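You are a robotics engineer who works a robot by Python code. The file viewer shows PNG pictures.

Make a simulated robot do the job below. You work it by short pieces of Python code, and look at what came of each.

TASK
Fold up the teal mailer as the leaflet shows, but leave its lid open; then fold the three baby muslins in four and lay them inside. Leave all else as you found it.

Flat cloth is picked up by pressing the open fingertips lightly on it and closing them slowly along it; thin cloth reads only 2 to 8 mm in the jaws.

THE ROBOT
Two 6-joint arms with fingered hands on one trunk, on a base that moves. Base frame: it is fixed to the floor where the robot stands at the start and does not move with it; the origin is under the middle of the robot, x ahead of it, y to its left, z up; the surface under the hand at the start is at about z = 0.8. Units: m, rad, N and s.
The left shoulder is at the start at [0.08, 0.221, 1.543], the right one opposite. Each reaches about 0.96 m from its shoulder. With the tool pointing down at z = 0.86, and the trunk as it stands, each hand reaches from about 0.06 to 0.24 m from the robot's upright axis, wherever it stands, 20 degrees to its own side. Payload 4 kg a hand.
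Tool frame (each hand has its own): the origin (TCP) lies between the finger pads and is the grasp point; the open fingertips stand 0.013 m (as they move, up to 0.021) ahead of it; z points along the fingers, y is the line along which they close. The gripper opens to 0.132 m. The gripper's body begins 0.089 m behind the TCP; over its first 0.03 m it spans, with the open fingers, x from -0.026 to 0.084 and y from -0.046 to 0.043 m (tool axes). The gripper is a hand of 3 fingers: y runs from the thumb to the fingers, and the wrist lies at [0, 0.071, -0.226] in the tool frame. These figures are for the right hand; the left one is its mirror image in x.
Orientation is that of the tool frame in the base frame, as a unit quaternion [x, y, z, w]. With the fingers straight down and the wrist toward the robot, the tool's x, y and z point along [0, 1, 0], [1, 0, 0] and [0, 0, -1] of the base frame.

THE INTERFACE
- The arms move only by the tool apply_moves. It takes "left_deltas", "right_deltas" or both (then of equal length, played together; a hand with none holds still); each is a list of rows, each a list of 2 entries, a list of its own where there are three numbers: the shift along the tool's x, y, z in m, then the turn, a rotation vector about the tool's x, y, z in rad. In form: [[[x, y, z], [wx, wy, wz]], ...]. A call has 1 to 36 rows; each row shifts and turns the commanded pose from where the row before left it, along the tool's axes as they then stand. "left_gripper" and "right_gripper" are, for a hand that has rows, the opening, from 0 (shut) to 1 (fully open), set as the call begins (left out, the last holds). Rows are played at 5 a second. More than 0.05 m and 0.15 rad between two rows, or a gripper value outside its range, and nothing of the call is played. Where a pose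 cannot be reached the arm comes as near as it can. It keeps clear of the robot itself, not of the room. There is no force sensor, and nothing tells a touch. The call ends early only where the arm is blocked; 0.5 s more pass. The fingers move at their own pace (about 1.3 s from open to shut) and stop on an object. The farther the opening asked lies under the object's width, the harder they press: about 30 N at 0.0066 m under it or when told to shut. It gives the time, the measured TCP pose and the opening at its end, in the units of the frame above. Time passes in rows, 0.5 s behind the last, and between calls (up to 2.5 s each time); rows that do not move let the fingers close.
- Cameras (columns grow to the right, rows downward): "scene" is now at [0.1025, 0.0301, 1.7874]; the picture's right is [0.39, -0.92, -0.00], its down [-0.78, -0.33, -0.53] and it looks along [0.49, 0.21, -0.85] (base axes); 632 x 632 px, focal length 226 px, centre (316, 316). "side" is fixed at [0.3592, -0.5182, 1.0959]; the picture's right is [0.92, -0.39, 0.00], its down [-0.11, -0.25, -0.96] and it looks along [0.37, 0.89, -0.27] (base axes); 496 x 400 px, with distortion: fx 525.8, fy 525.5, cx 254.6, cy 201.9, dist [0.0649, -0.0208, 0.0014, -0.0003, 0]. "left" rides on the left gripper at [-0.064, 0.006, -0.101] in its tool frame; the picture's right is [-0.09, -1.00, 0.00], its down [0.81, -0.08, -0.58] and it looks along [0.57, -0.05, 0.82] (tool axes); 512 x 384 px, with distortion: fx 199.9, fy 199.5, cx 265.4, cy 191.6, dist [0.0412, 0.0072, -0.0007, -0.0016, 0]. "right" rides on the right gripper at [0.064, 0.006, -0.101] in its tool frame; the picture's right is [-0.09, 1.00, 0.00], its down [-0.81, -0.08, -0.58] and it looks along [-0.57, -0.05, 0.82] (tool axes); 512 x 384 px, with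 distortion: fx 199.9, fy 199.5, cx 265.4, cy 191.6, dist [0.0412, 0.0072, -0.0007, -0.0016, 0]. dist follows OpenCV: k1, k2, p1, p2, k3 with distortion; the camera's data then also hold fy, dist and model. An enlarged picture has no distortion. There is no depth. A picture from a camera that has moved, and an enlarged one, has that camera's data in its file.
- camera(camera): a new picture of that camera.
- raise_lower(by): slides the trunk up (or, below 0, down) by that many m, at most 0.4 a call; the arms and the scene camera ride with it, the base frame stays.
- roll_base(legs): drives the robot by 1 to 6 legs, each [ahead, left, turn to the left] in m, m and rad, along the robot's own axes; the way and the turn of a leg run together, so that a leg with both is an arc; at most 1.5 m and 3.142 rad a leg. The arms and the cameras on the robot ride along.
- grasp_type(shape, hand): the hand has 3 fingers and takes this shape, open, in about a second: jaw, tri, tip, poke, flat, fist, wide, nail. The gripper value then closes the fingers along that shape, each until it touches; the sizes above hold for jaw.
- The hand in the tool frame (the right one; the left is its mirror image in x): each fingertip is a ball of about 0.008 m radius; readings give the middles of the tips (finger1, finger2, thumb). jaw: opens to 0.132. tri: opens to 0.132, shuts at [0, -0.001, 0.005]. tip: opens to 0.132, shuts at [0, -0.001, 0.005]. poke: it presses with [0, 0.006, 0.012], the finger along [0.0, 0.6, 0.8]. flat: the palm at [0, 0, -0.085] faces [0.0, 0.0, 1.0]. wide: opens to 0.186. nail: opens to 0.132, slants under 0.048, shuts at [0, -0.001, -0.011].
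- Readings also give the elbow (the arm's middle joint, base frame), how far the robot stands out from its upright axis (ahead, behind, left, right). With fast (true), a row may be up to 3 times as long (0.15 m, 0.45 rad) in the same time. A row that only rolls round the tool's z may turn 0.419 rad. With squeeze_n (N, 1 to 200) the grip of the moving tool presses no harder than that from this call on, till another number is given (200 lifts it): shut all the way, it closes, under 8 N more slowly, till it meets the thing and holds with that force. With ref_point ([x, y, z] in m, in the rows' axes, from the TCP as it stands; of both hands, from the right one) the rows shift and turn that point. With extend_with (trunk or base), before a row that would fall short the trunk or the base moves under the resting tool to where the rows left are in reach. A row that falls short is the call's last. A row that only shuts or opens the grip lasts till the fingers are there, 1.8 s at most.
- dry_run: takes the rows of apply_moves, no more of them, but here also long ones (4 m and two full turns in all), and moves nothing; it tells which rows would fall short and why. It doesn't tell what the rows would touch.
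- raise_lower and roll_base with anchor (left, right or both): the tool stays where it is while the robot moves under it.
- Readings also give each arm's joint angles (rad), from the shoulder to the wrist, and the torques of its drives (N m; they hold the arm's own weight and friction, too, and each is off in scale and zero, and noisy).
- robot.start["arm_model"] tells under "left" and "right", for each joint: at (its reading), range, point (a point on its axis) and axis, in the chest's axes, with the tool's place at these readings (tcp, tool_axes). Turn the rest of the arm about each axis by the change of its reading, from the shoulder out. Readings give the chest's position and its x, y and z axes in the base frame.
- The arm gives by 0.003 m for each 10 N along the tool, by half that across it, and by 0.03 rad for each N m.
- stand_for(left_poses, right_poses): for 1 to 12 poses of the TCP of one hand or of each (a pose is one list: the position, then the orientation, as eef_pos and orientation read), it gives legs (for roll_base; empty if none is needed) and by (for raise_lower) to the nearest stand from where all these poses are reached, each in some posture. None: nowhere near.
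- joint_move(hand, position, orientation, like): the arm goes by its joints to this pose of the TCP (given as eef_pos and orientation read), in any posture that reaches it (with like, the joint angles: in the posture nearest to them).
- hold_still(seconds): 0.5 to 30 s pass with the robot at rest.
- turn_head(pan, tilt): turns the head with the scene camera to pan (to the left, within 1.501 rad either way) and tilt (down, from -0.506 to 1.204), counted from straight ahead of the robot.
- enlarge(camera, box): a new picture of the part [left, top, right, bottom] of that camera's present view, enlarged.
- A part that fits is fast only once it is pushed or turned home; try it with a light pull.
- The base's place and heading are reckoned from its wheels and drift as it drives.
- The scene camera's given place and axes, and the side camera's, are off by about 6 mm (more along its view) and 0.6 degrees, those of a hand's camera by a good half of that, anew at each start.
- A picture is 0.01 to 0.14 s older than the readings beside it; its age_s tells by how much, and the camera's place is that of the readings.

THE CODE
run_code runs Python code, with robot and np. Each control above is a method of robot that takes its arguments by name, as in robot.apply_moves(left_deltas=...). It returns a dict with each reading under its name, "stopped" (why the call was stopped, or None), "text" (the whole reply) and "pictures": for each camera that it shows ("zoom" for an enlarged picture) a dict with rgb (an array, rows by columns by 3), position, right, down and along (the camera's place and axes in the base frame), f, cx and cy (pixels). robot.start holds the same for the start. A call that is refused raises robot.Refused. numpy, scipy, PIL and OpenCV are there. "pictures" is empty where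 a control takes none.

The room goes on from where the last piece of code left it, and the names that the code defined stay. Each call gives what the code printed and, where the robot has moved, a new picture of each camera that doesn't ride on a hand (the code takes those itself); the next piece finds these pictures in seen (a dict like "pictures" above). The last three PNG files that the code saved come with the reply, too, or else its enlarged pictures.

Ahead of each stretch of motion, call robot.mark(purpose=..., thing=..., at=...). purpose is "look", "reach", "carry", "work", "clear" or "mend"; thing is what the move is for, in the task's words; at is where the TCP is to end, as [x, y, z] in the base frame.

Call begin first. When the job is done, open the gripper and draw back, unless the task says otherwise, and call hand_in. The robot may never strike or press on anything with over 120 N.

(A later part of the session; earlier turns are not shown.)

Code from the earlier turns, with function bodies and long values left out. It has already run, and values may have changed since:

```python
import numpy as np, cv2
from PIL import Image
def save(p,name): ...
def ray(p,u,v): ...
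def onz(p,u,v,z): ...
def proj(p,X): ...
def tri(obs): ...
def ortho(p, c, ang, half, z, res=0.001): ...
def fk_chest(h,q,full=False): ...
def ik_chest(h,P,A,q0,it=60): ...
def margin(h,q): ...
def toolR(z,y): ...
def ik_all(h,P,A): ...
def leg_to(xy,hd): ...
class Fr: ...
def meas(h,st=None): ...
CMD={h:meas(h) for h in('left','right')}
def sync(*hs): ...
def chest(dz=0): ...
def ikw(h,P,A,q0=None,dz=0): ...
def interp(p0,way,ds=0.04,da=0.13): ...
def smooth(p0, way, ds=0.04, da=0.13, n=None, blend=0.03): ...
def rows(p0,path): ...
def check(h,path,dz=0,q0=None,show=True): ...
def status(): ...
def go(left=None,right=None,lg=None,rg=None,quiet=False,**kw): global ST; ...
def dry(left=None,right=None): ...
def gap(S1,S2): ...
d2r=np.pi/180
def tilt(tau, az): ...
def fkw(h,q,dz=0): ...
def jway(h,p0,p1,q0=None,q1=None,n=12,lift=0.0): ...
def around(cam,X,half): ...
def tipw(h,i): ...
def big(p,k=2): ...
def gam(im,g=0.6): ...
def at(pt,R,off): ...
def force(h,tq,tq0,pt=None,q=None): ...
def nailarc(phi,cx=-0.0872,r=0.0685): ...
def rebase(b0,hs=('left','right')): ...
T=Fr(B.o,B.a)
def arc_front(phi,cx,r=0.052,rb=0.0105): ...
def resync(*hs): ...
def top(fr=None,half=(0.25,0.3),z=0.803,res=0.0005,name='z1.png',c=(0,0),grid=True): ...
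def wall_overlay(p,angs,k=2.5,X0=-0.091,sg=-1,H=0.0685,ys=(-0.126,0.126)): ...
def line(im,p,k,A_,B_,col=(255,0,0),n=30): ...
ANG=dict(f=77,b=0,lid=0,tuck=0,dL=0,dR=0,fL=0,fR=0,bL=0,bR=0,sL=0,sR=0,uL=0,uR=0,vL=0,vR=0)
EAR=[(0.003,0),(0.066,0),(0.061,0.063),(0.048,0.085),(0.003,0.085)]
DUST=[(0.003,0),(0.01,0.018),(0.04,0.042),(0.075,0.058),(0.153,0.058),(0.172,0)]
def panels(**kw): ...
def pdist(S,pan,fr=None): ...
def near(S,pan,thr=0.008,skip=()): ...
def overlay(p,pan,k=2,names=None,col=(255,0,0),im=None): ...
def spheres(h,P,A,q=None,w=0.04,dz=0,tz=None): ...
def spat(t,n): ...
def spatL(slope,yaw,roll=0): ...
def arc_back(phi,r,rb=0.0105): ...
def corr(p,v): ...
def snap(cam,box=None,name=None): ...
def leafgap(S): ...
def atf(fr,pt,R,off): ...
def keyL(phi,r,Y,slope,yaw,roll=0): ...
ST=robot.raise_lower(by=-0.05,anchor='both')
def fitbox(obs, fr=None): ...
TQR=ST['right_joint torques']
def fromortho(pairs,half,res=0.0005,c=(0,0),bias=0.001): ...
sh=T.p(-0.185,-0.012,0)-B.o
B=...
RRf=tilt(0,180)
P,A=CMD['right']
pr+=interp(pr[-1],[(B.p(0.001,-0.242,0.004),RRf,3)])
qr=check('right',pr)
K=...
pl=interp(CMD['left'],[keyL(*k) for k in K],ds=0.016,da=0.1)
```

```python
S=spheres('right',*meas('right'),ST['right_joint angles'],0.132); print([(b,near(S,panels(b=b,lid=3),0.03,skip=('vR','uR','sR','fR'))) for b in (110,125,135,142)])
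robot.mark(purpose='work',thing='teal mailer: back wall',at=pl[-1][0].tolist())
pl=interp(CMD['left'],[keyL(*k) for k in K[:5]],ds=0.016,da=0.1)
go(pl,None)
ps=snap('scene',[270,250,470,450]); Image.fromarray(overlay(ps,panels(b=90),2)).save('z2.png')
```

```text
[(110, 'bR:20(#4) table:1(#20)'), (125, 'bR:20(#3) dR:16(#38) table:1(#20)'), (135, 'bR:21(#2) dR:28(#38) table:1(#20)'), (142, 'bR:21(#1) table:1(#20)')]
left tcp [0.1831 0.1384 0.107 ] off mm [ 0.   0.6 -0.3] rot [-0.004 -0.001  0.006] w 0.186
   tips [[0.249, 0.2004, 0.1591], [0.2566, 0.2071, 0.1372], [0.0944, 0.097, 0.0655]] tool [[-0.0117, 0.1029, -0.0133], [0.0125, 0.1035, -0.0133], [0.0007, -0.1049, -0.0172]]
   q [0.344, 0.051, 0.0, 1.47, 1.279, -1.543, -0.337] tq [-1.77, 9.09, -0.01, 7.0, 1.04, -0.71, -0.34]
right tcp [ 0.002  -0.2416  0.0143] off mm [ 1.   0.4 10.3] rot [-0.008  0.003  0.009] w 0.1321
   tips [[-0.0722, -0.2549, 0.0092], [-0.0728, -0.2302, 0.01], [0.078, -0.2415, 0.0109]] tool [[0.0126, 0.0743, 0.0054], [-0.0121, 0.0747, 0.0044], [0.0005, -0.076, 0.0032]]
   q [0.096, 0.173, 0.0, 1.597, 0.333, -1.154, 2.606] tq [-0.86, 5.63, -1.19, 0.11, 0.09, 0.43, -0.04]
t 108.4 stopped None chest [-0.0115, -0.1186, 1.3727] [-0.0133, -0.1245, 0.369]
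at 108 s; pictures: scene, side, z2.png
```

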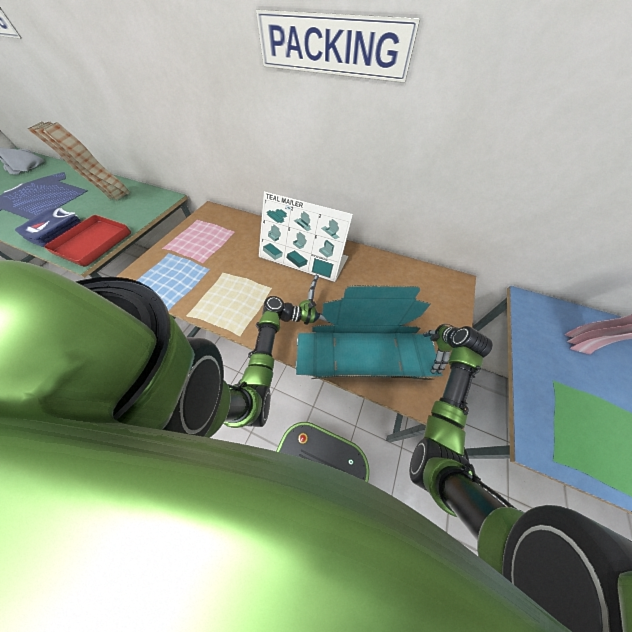

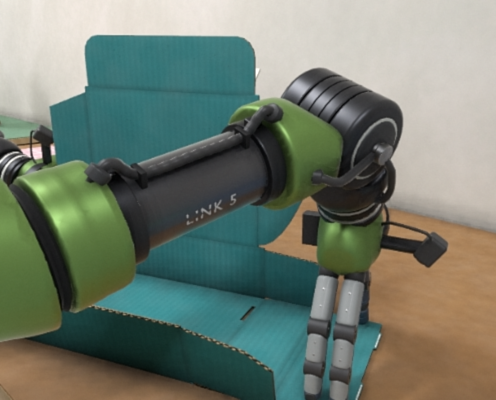

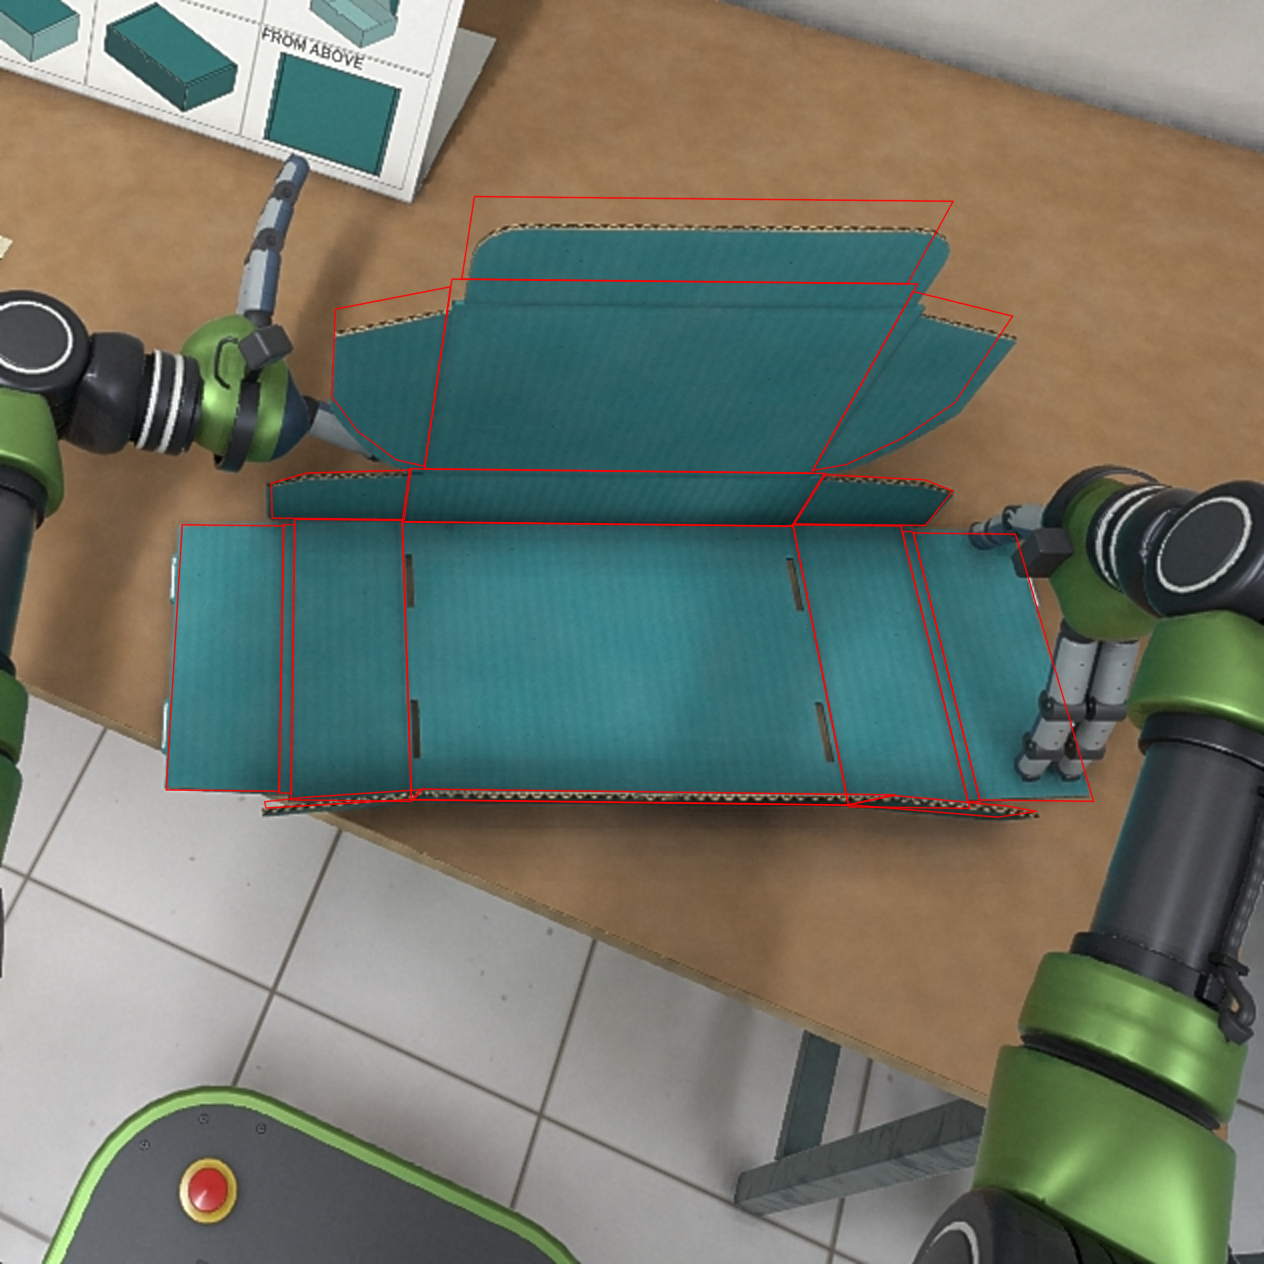

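```python
pl=interp(CMD['left'],[keyL(*k) for k in K[5:]],ds=0.012,da=0.1)
go(pl,None)
print(force('left',ST['left_joint torques'],[-0.6,7.0,0.2,7,0.9,-0.2,-0.35],tipw('left',2)))
ps=snap('scene',[270,270,470,470]); Image.fromarray(overlay(ps,panels(b=132,lid=0),2)).save('z2.png')
Image.fromarray(overlay(snap('side'),panels(b=132,lid=0),2)).save('z1.png')
Image.fromarray(overlay(snap('right'),panels(b=132,lid=0),2)).save('z3.png')
```

```text
left tcp [0.1421 0.1502 0.0747] off mm [0.4 0.3 1.2] rot [-0.009 -0.    -0.002] w 0.1854
   tips [[0.2073, 0.2195, 0.1176], [0.2078, 0.2295, 0.0956], [0.059, 0.0951, 0.0504]] tool [[-0.0117, 0.1029, -0.0133], [0.0125, 0.1035, -0.0133], [0.0002, -0.1017, -0.0138]]
   q [0.297, -0.127, 0.0, 1.702, 1.157, -1.421, 0.04] tq [-1.99, 4.83, 0.13, 5.74, 0.57, -0.69, -0.36]
right tcp [ 0.002  -0.2418  0.0138] off mm [1.  0.2 9.8] rot [-0.009  0.007  0.013] w 0.1293
   tips [[-0.0722, -0.2555, 0.009], [-0.0729, -0.2308, 0.0098], [0.0779, -0.2407, 0.0099]] tool [[0.0126, 0.0743, 0.0054], [-0.0121, 0.0747, 0.0044], [-0.0002, -0.076, 0.0034]]
   q [0.096, 0.176, 0.0, 1.592, 0.333, -1.159, 2.601] tq [-0.77, 5.92, -1.39, 0.27, 0.09, 0.33, 0.14]
t 110.5 stopped None chest [-0.0115, -0.1189, 1.3727] [-0.0132, -0.1245, 0.369]
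[-1.6399 -2.6883 -2.7785]
at 111 s; pictures: scene, side, z2.png, z1.png, z3.png
```

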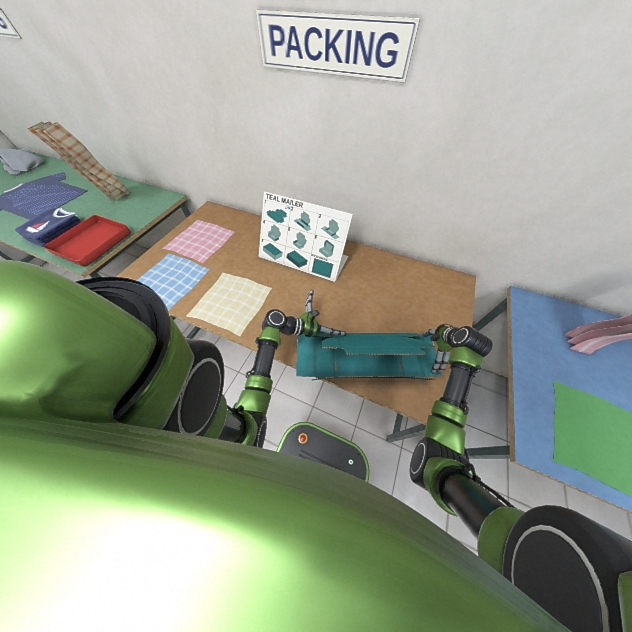

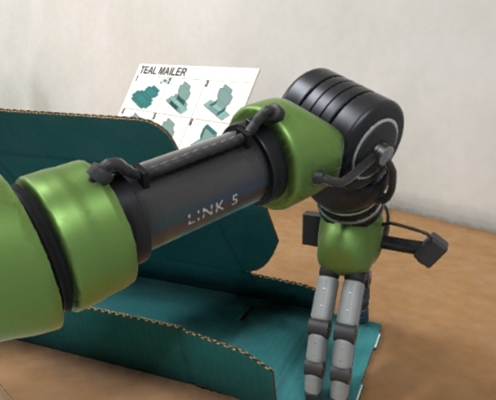

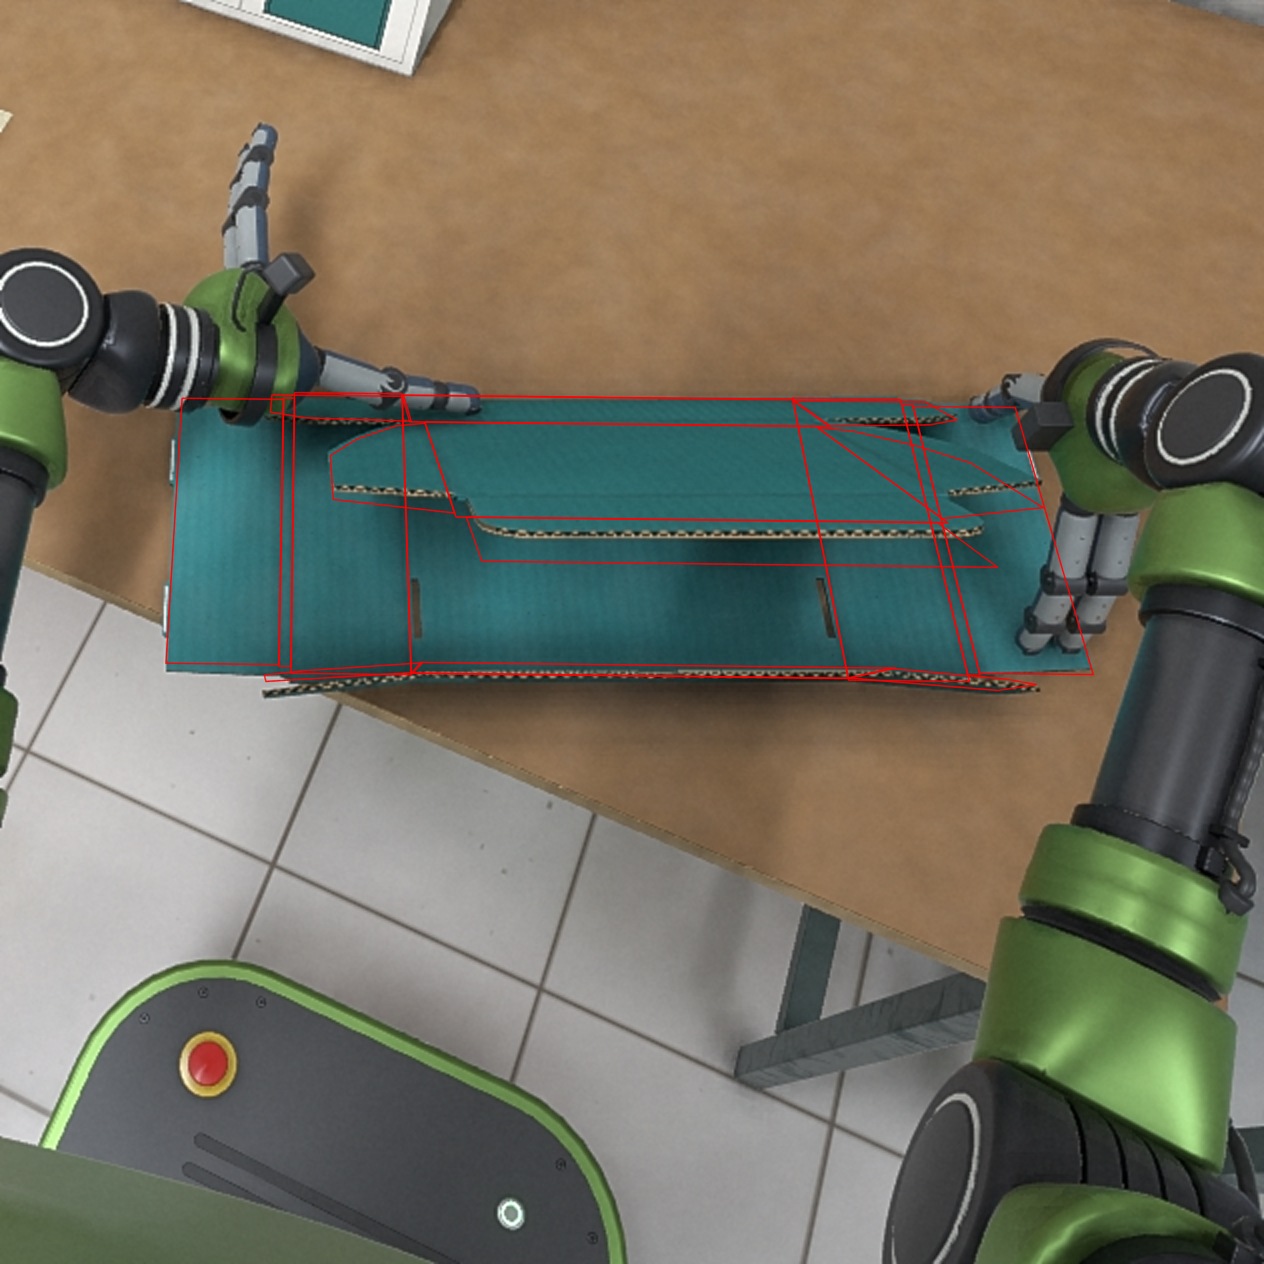

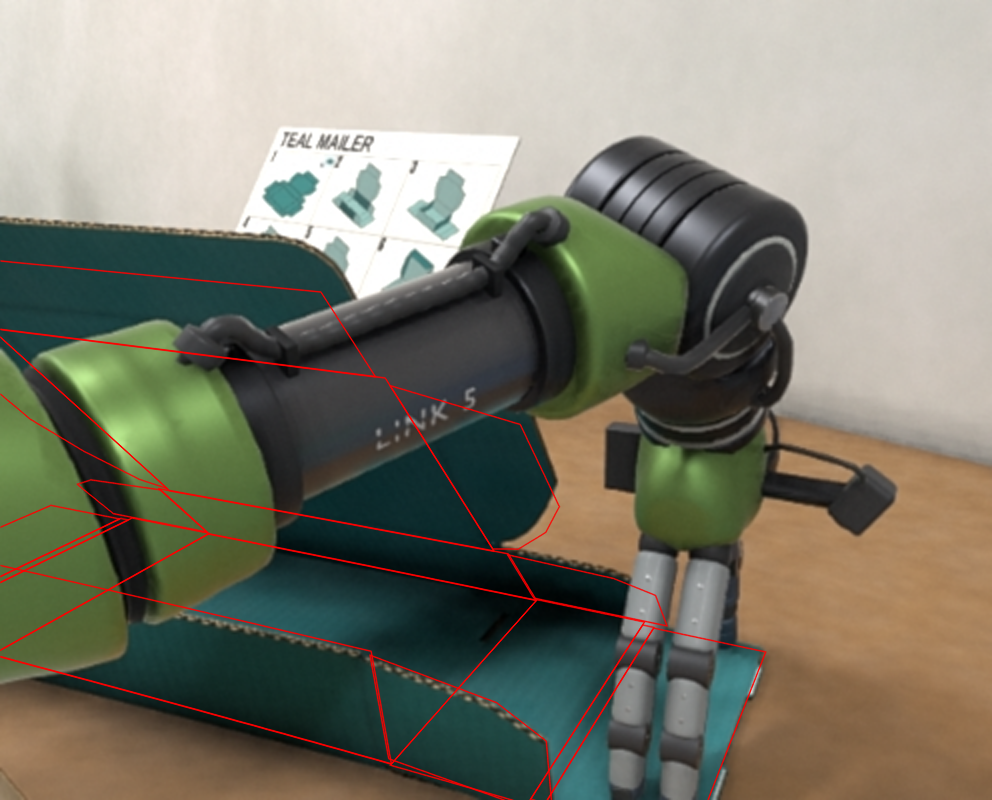

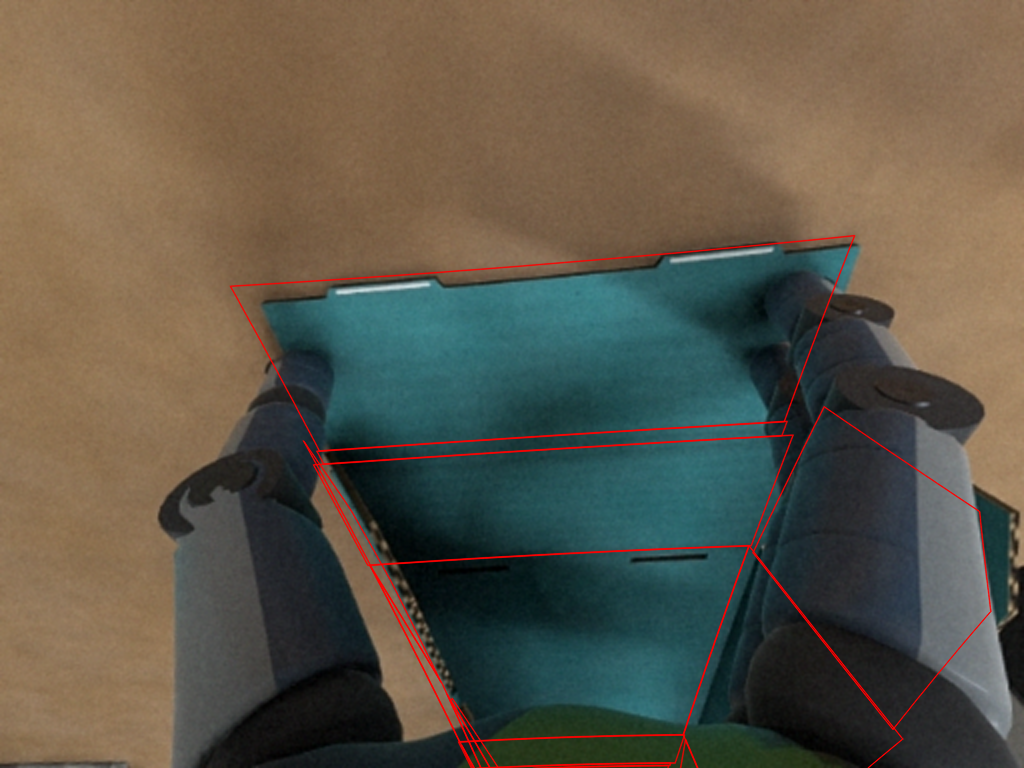

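```python
pl=interp(CMD['left'],[keyL(141,0.0555,0.095,24,0,0),keyL(149,0.055,0.095,25,0,0)],ds=0.005,da=0.1)
go(pl,None)
print(force('left',ST['left_joint torques'],[-0.6,6.5,0.2,7,0.9,-0.2,-0.35],tipw('left',2)))
ps=snap('scene',[270,270,470,470]); Image.fromarray(overlay(ps,panels(b=140,lid=0),2)).save('z2.png')
Image.fromarray(overlay(snap('side'),panels(b=140,lid=0),2)).save('z1.png')
```

```text
left tcp [0.1331 0.1501 0.0683] off mm [1.8 0.7 4.1] rot [-0.024  0.015  0.005] w 0.1854
   tips [[0.1985, 0.2198, 0.1104], [0.1986, 0.2299, 0.0884], [0.0501, 0.0944, 0.0451]] tool [[-0.0117, 0.1029, -0.0133], [0.0125, 0.1035, -0.0133], [0.0002, -0.1017, -0.0138]]
   q [0.288, -0.148, 0.0, 1.71, 1.152, -1.41, 0.047] tq [-3.28, 1.14, 0.48, 2.28, -1.31, -1.82, -0.26]
right tcp [ 0.002  -0.2418  0.0145] off mm [ 1.   0.2 10.5] rot [-0.011  0.004  0.013] w 0.1318
   tips [[-0.072, -0.2554, 0.0093], [-0.0719, -0.2307, 0.0087], [0.0768, -0.241, 0.0099]] tool [[0.0126, 0.0742, 0.0056], [-0.0121, 0.0738, 0.006], [0.0002, -0.0748, 0.0043]]
   q [0.098, 0.175, 0.0, 1.593, 0.335, -1.157, 2.599] tq [-0.9, 4.43, -1.66, 0.49, 0.0, 0.14, 0.27]
t 111.9 stopped None chest [-0.0122, -0.1187, 1.3728] [-0.0132, -0.1244, 0.369]
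[ -4.4753  -3.8201 -10.4957]
at 113 s; pictures: scene, side, z2.png, z1.png
```

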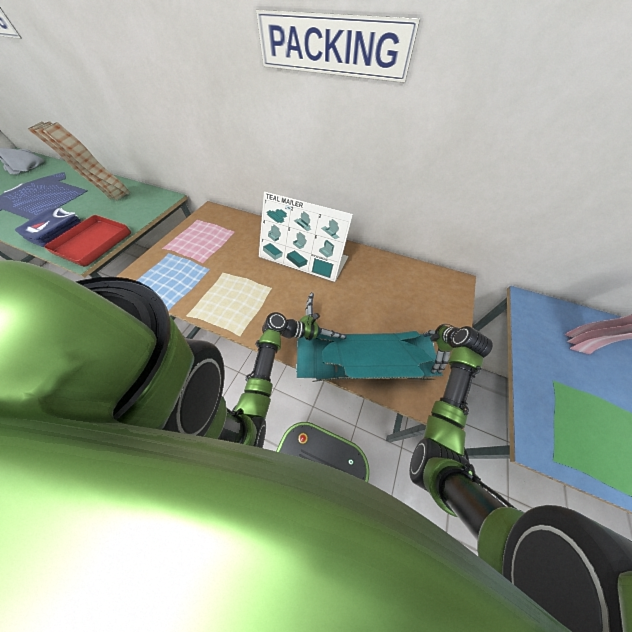

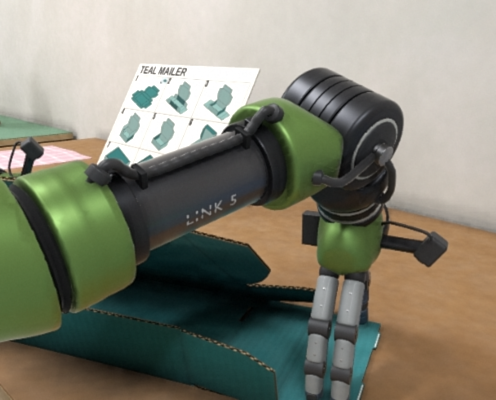

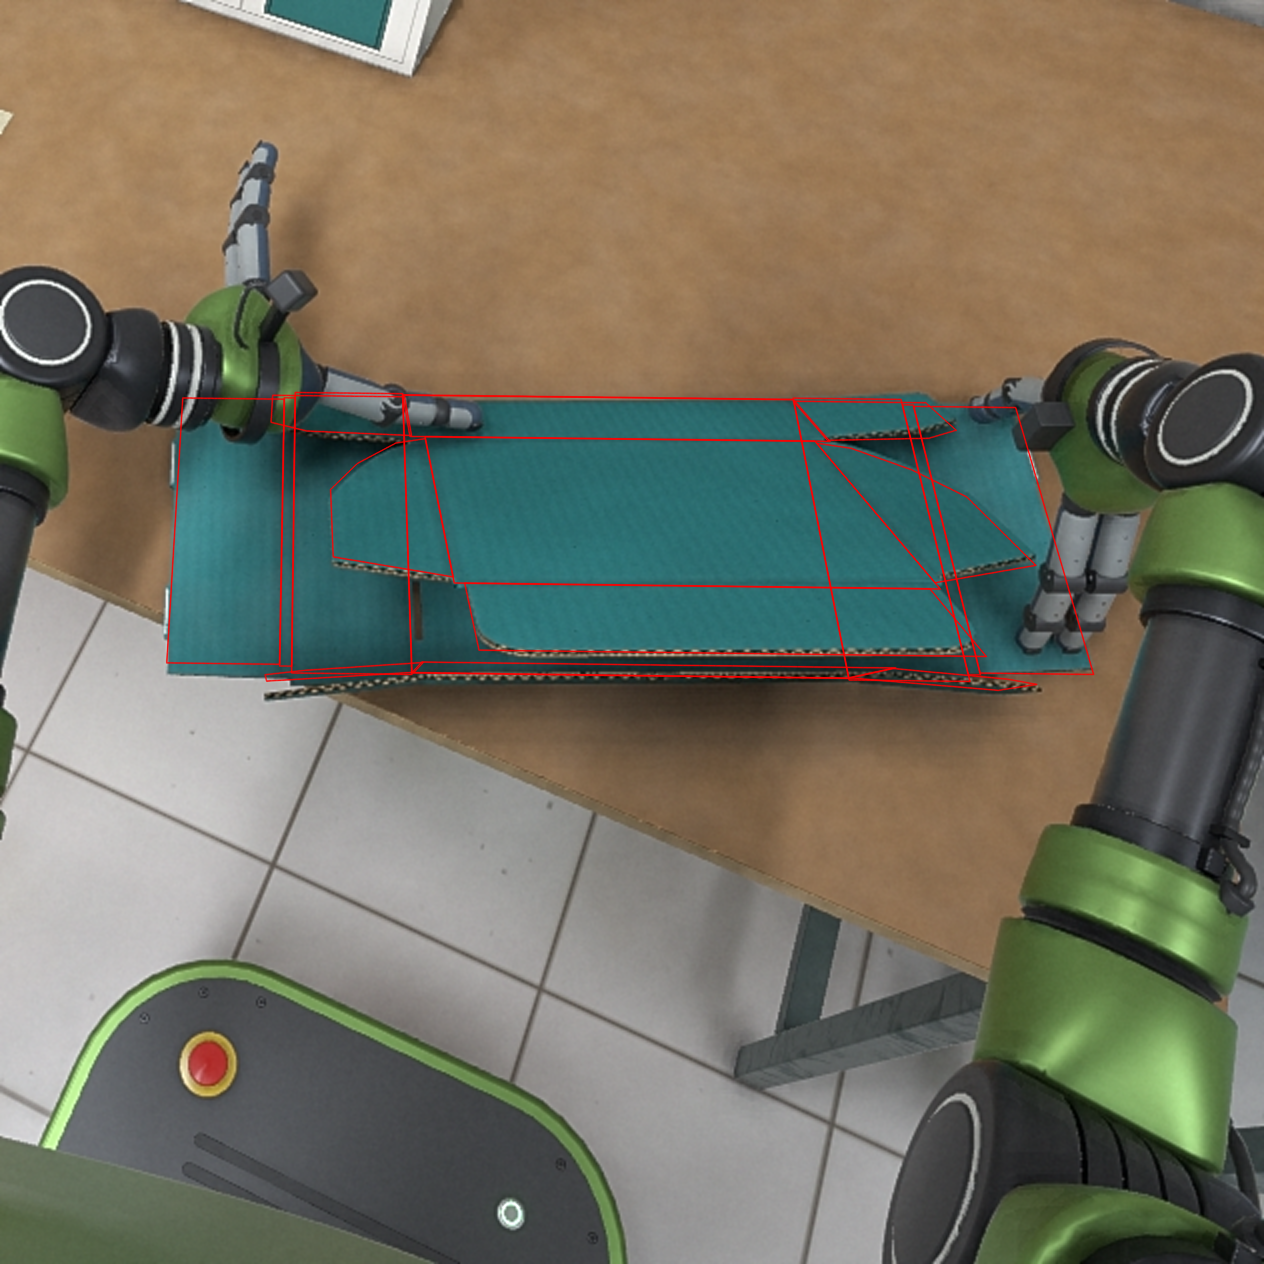

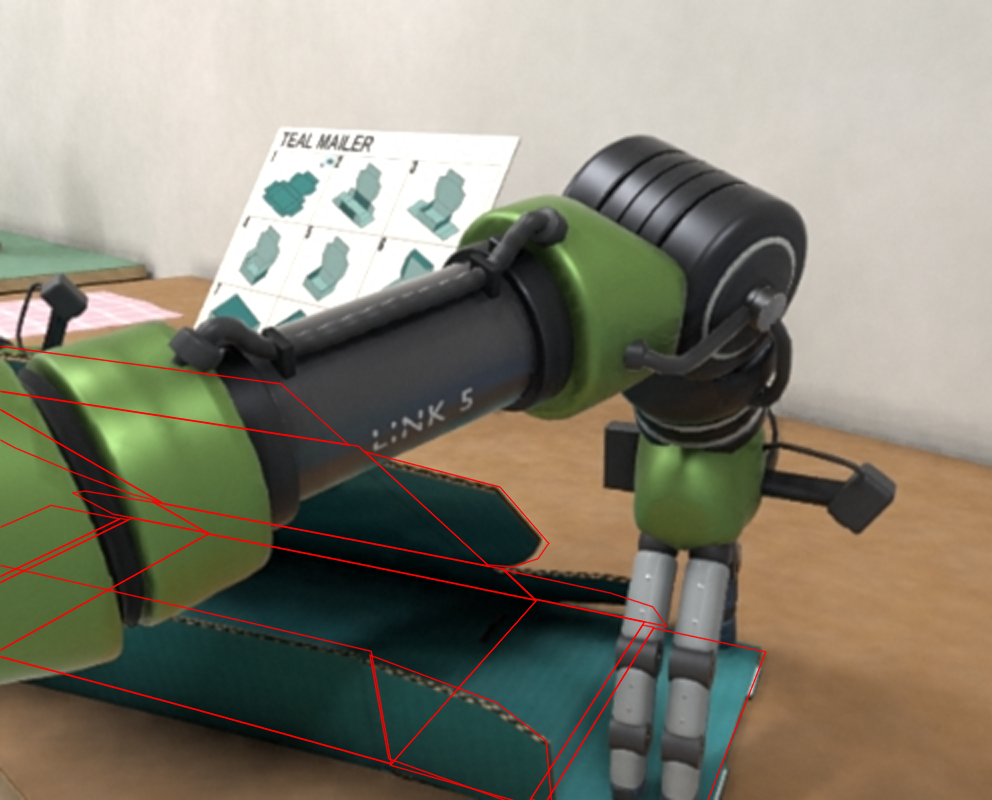

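```python
pl=[keyL(153,0.0545,0.095,25,0,0),keyL(157,0.054,0.095,25,0,0),keyL(157,0.054,0.095,25,0,0)]
pl+=interp(pl[-1],[keyL(140,0.056,0.095,24,0,0),keyL(120,0.059,0.096,23,-3,0),keyL(100,0.062,0.098,21,-5,0),keyL(80,0.064,0.10,20,-6,0),keyL(66,0.062,0.105,19,-6,0),keyL(52,0.056,0.125,19,-6,0)],ds=0.016)
check('left',pl)
go(pl,None)
B=Fr(B.p(-0.002,0,0),B.a+0.008)
ps=snap('scene',[270,250,470,450]); Image.fromarray(overlay(ps,panels(b=70,lid=0),2)).save('z2.png')
Image.fromarray(overlay(snap('side'),panels(b=70,lid=0),2)).save('z1.png')
```

```text
left rows 14 err 0.0000 margin 0.43 jump 0.05 q end [ 0.4   0.17  1.27  1.23 -1.57 -0.13]
left tcp [0.2211 0.1736 0.0555] off mm [-0.2 -0.3 -0.6] rot [-0.002 -0.003 -0.001] w 0.186
   tips [[0.2938, 0.2396, 0.0908], [0.2944, 0.2479, 0.068], [0.1312, 0.1246, 0.0391]] tool [[-0.0117, 0.1029, -0.0133], [0.0125, 0.1035, -0.0133], [-0.0007, -0.1026, -0.0149]]
   q [0.407, 0.155, 0.0, 1.29, 1.236, -1.576, -0.127] tq [-0.48, 12.47, -0.31, 6.83, 0.88, 0.03, -0.34]
right tcp [ 0.0028 -0.2418  0.0146] off mm [ 1.8  0.2 10.6] rot [-0.006 -0.001  0.011] w 0.1318
   tips [[-0.0703, -0.2546, 0.0095], [-0.0708, -0.2305, 0.0097], [0.0776, -0.2412, 0.0103]] tool [[0.0119, 0.0733, 0.0051], [-0.0122, 0.0735, 0.0048], [0.0002, -0.0748, 0.0043]]
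   q [0.098, 0.175, 0.0, 1.595, 0.339, -1.155, 2.601] tq [-0.2, 4.1, -1.29, -0.29, -0.41, -0.07, 0.23]
t 116.4 stopped None chest [-0.0111, -0.1184, 1.3727] [-0.0132, -0.1245, 0.369]
at 116 s; pictures: scene, side, z2.png, z1.png
```

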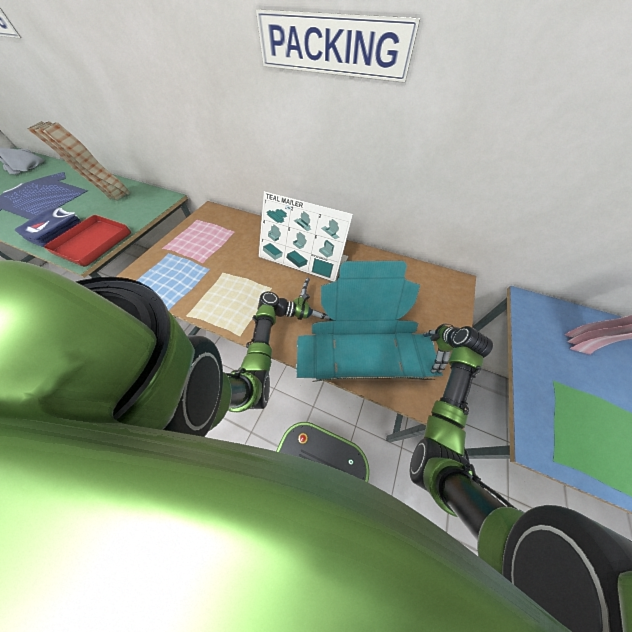

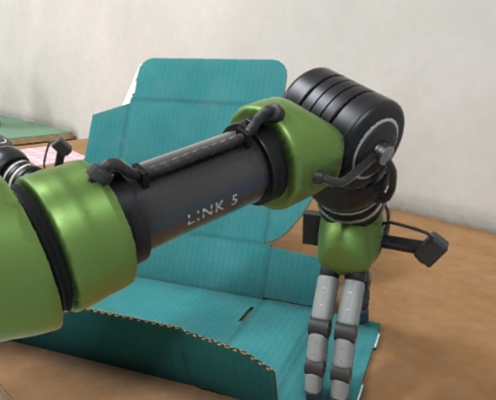

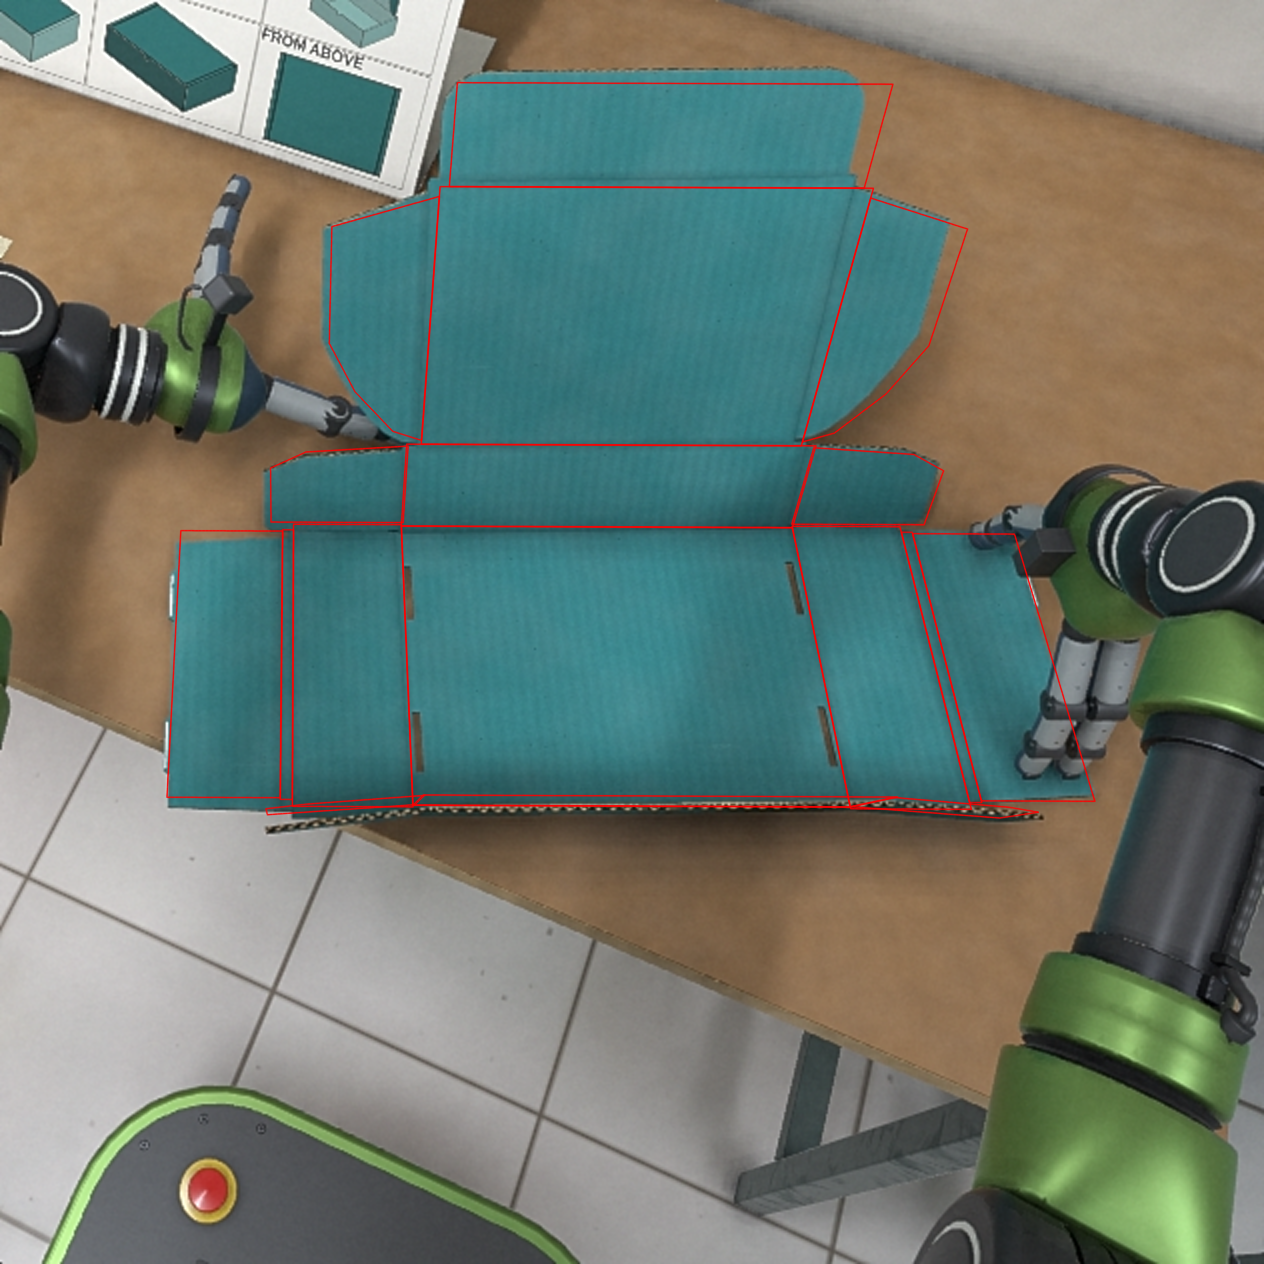

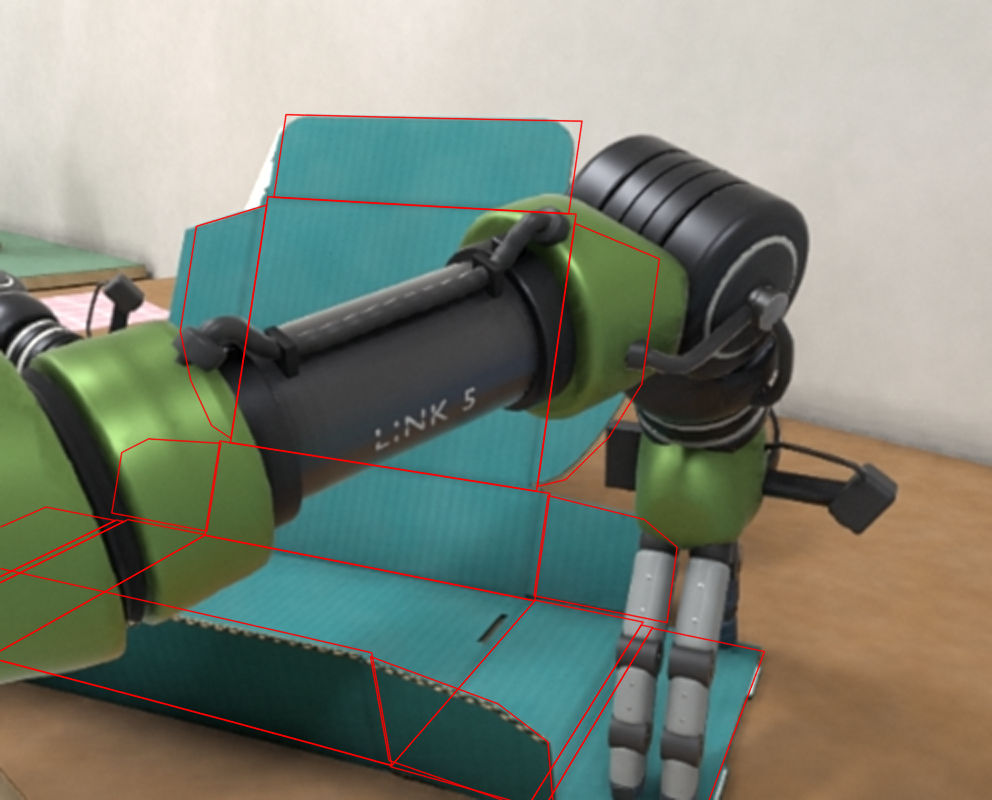

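```python
ANG.update(b=68,lid=0)
print(EAR,DUST)
sc=snap('scene',around('scene',B.p(0.05,0,0.03),90)); sd=snap('side'); pl=snap('left')
Image.fromarray(overlay(sc,panels(),2)).save('z1.png')
Image.fromarray(overlay(sd,panels(),2)).save('z2.png')
Image.fromarray(overlay(pl,panels(),2)).save('z3.png')
```

```text
[(0.003, 0), (0.066, 0), (0.061, 0.063), (0.048, 0.085), (0.003, 0.085)] [(0.003, 0), (0.01, 0.018), (0.04, 0.042), (0.075, 0.058), (0.153, 0.058), (0.172, 0)]
at 116 s; pictures: z1.png, z2.png, z3.png
```

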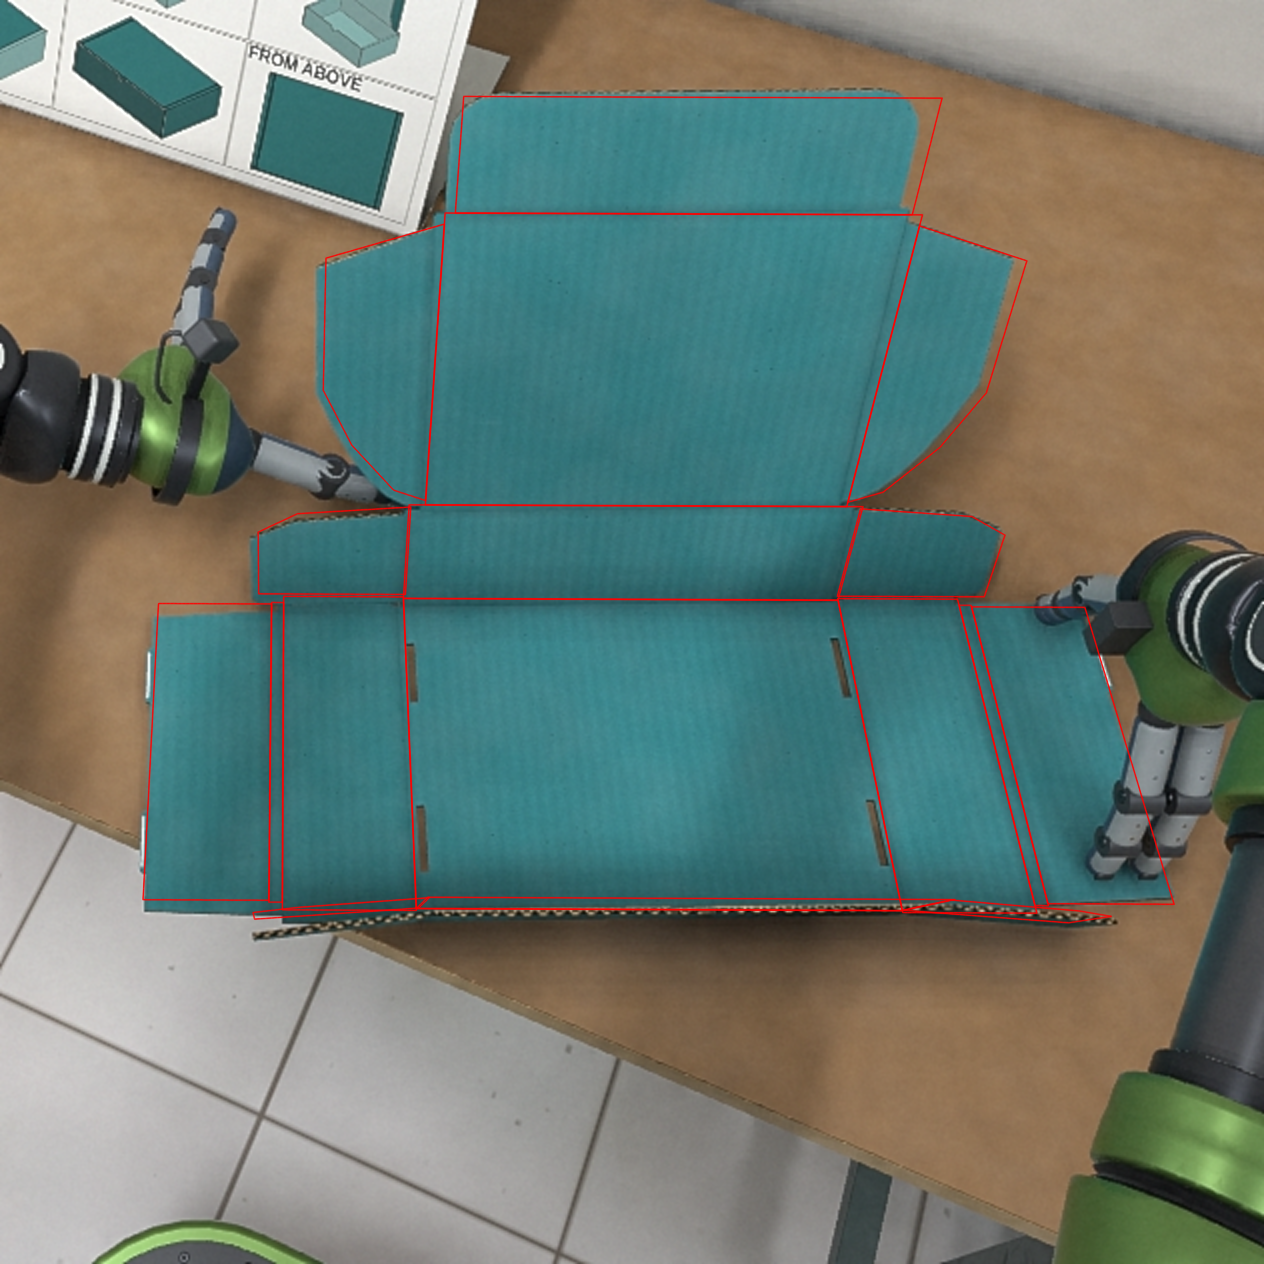

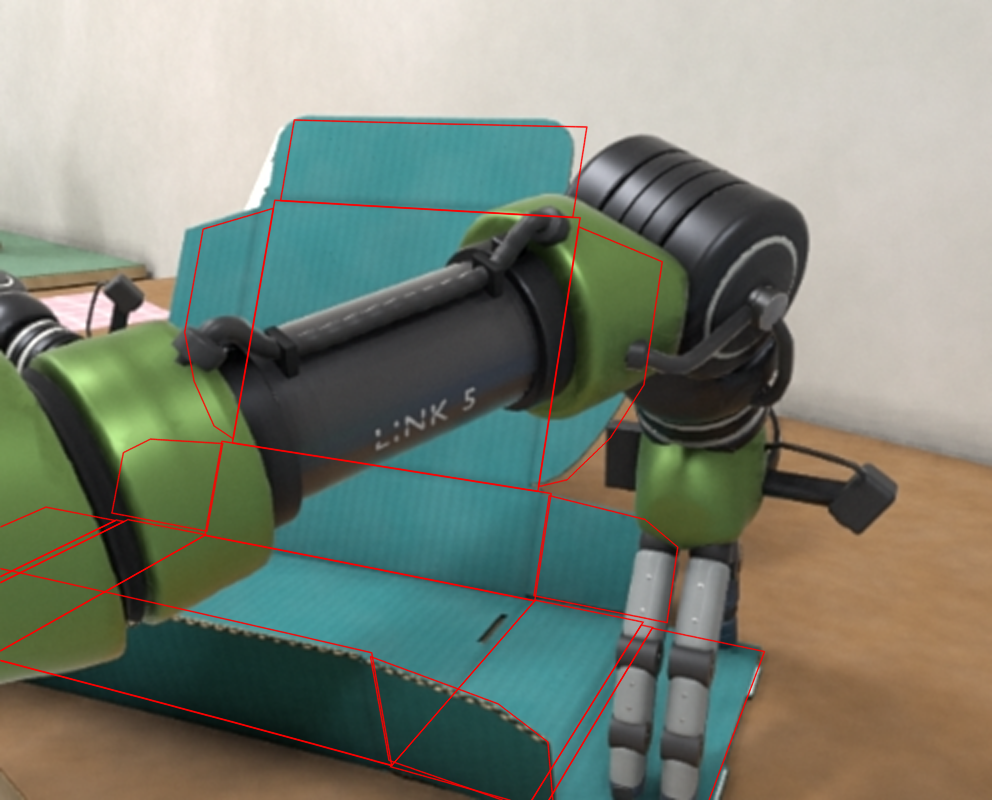

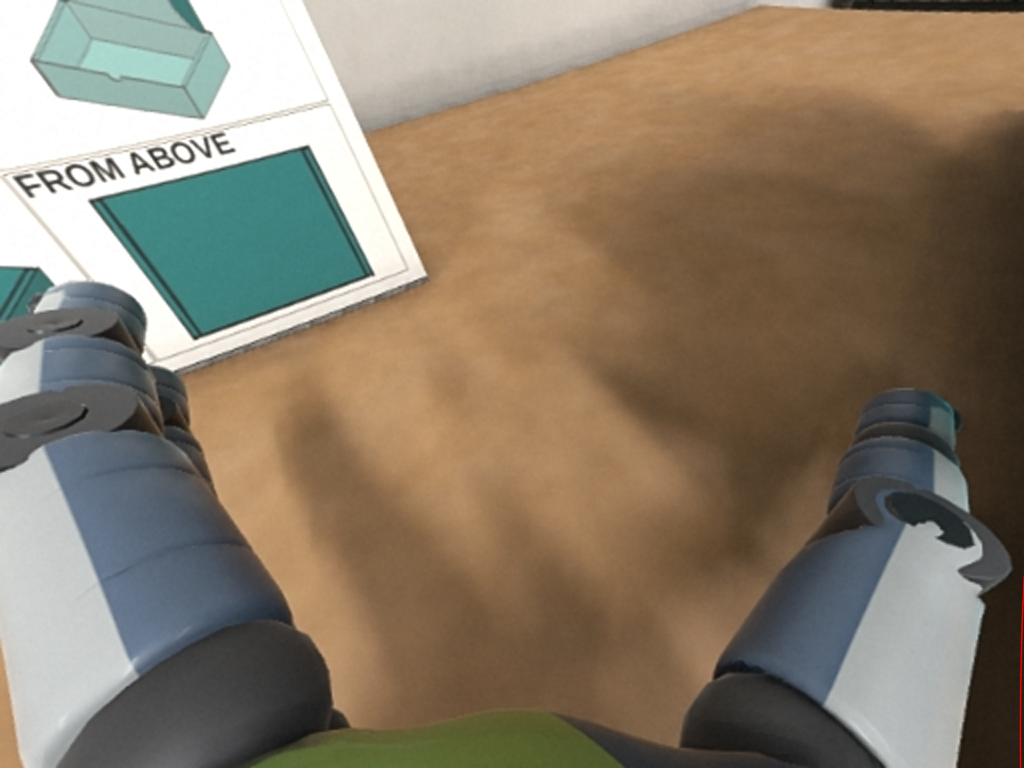

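```python
p=top(B,(0.15,0.3),grid=False)
```

```text
at 116 s; pictures: z1.png
```

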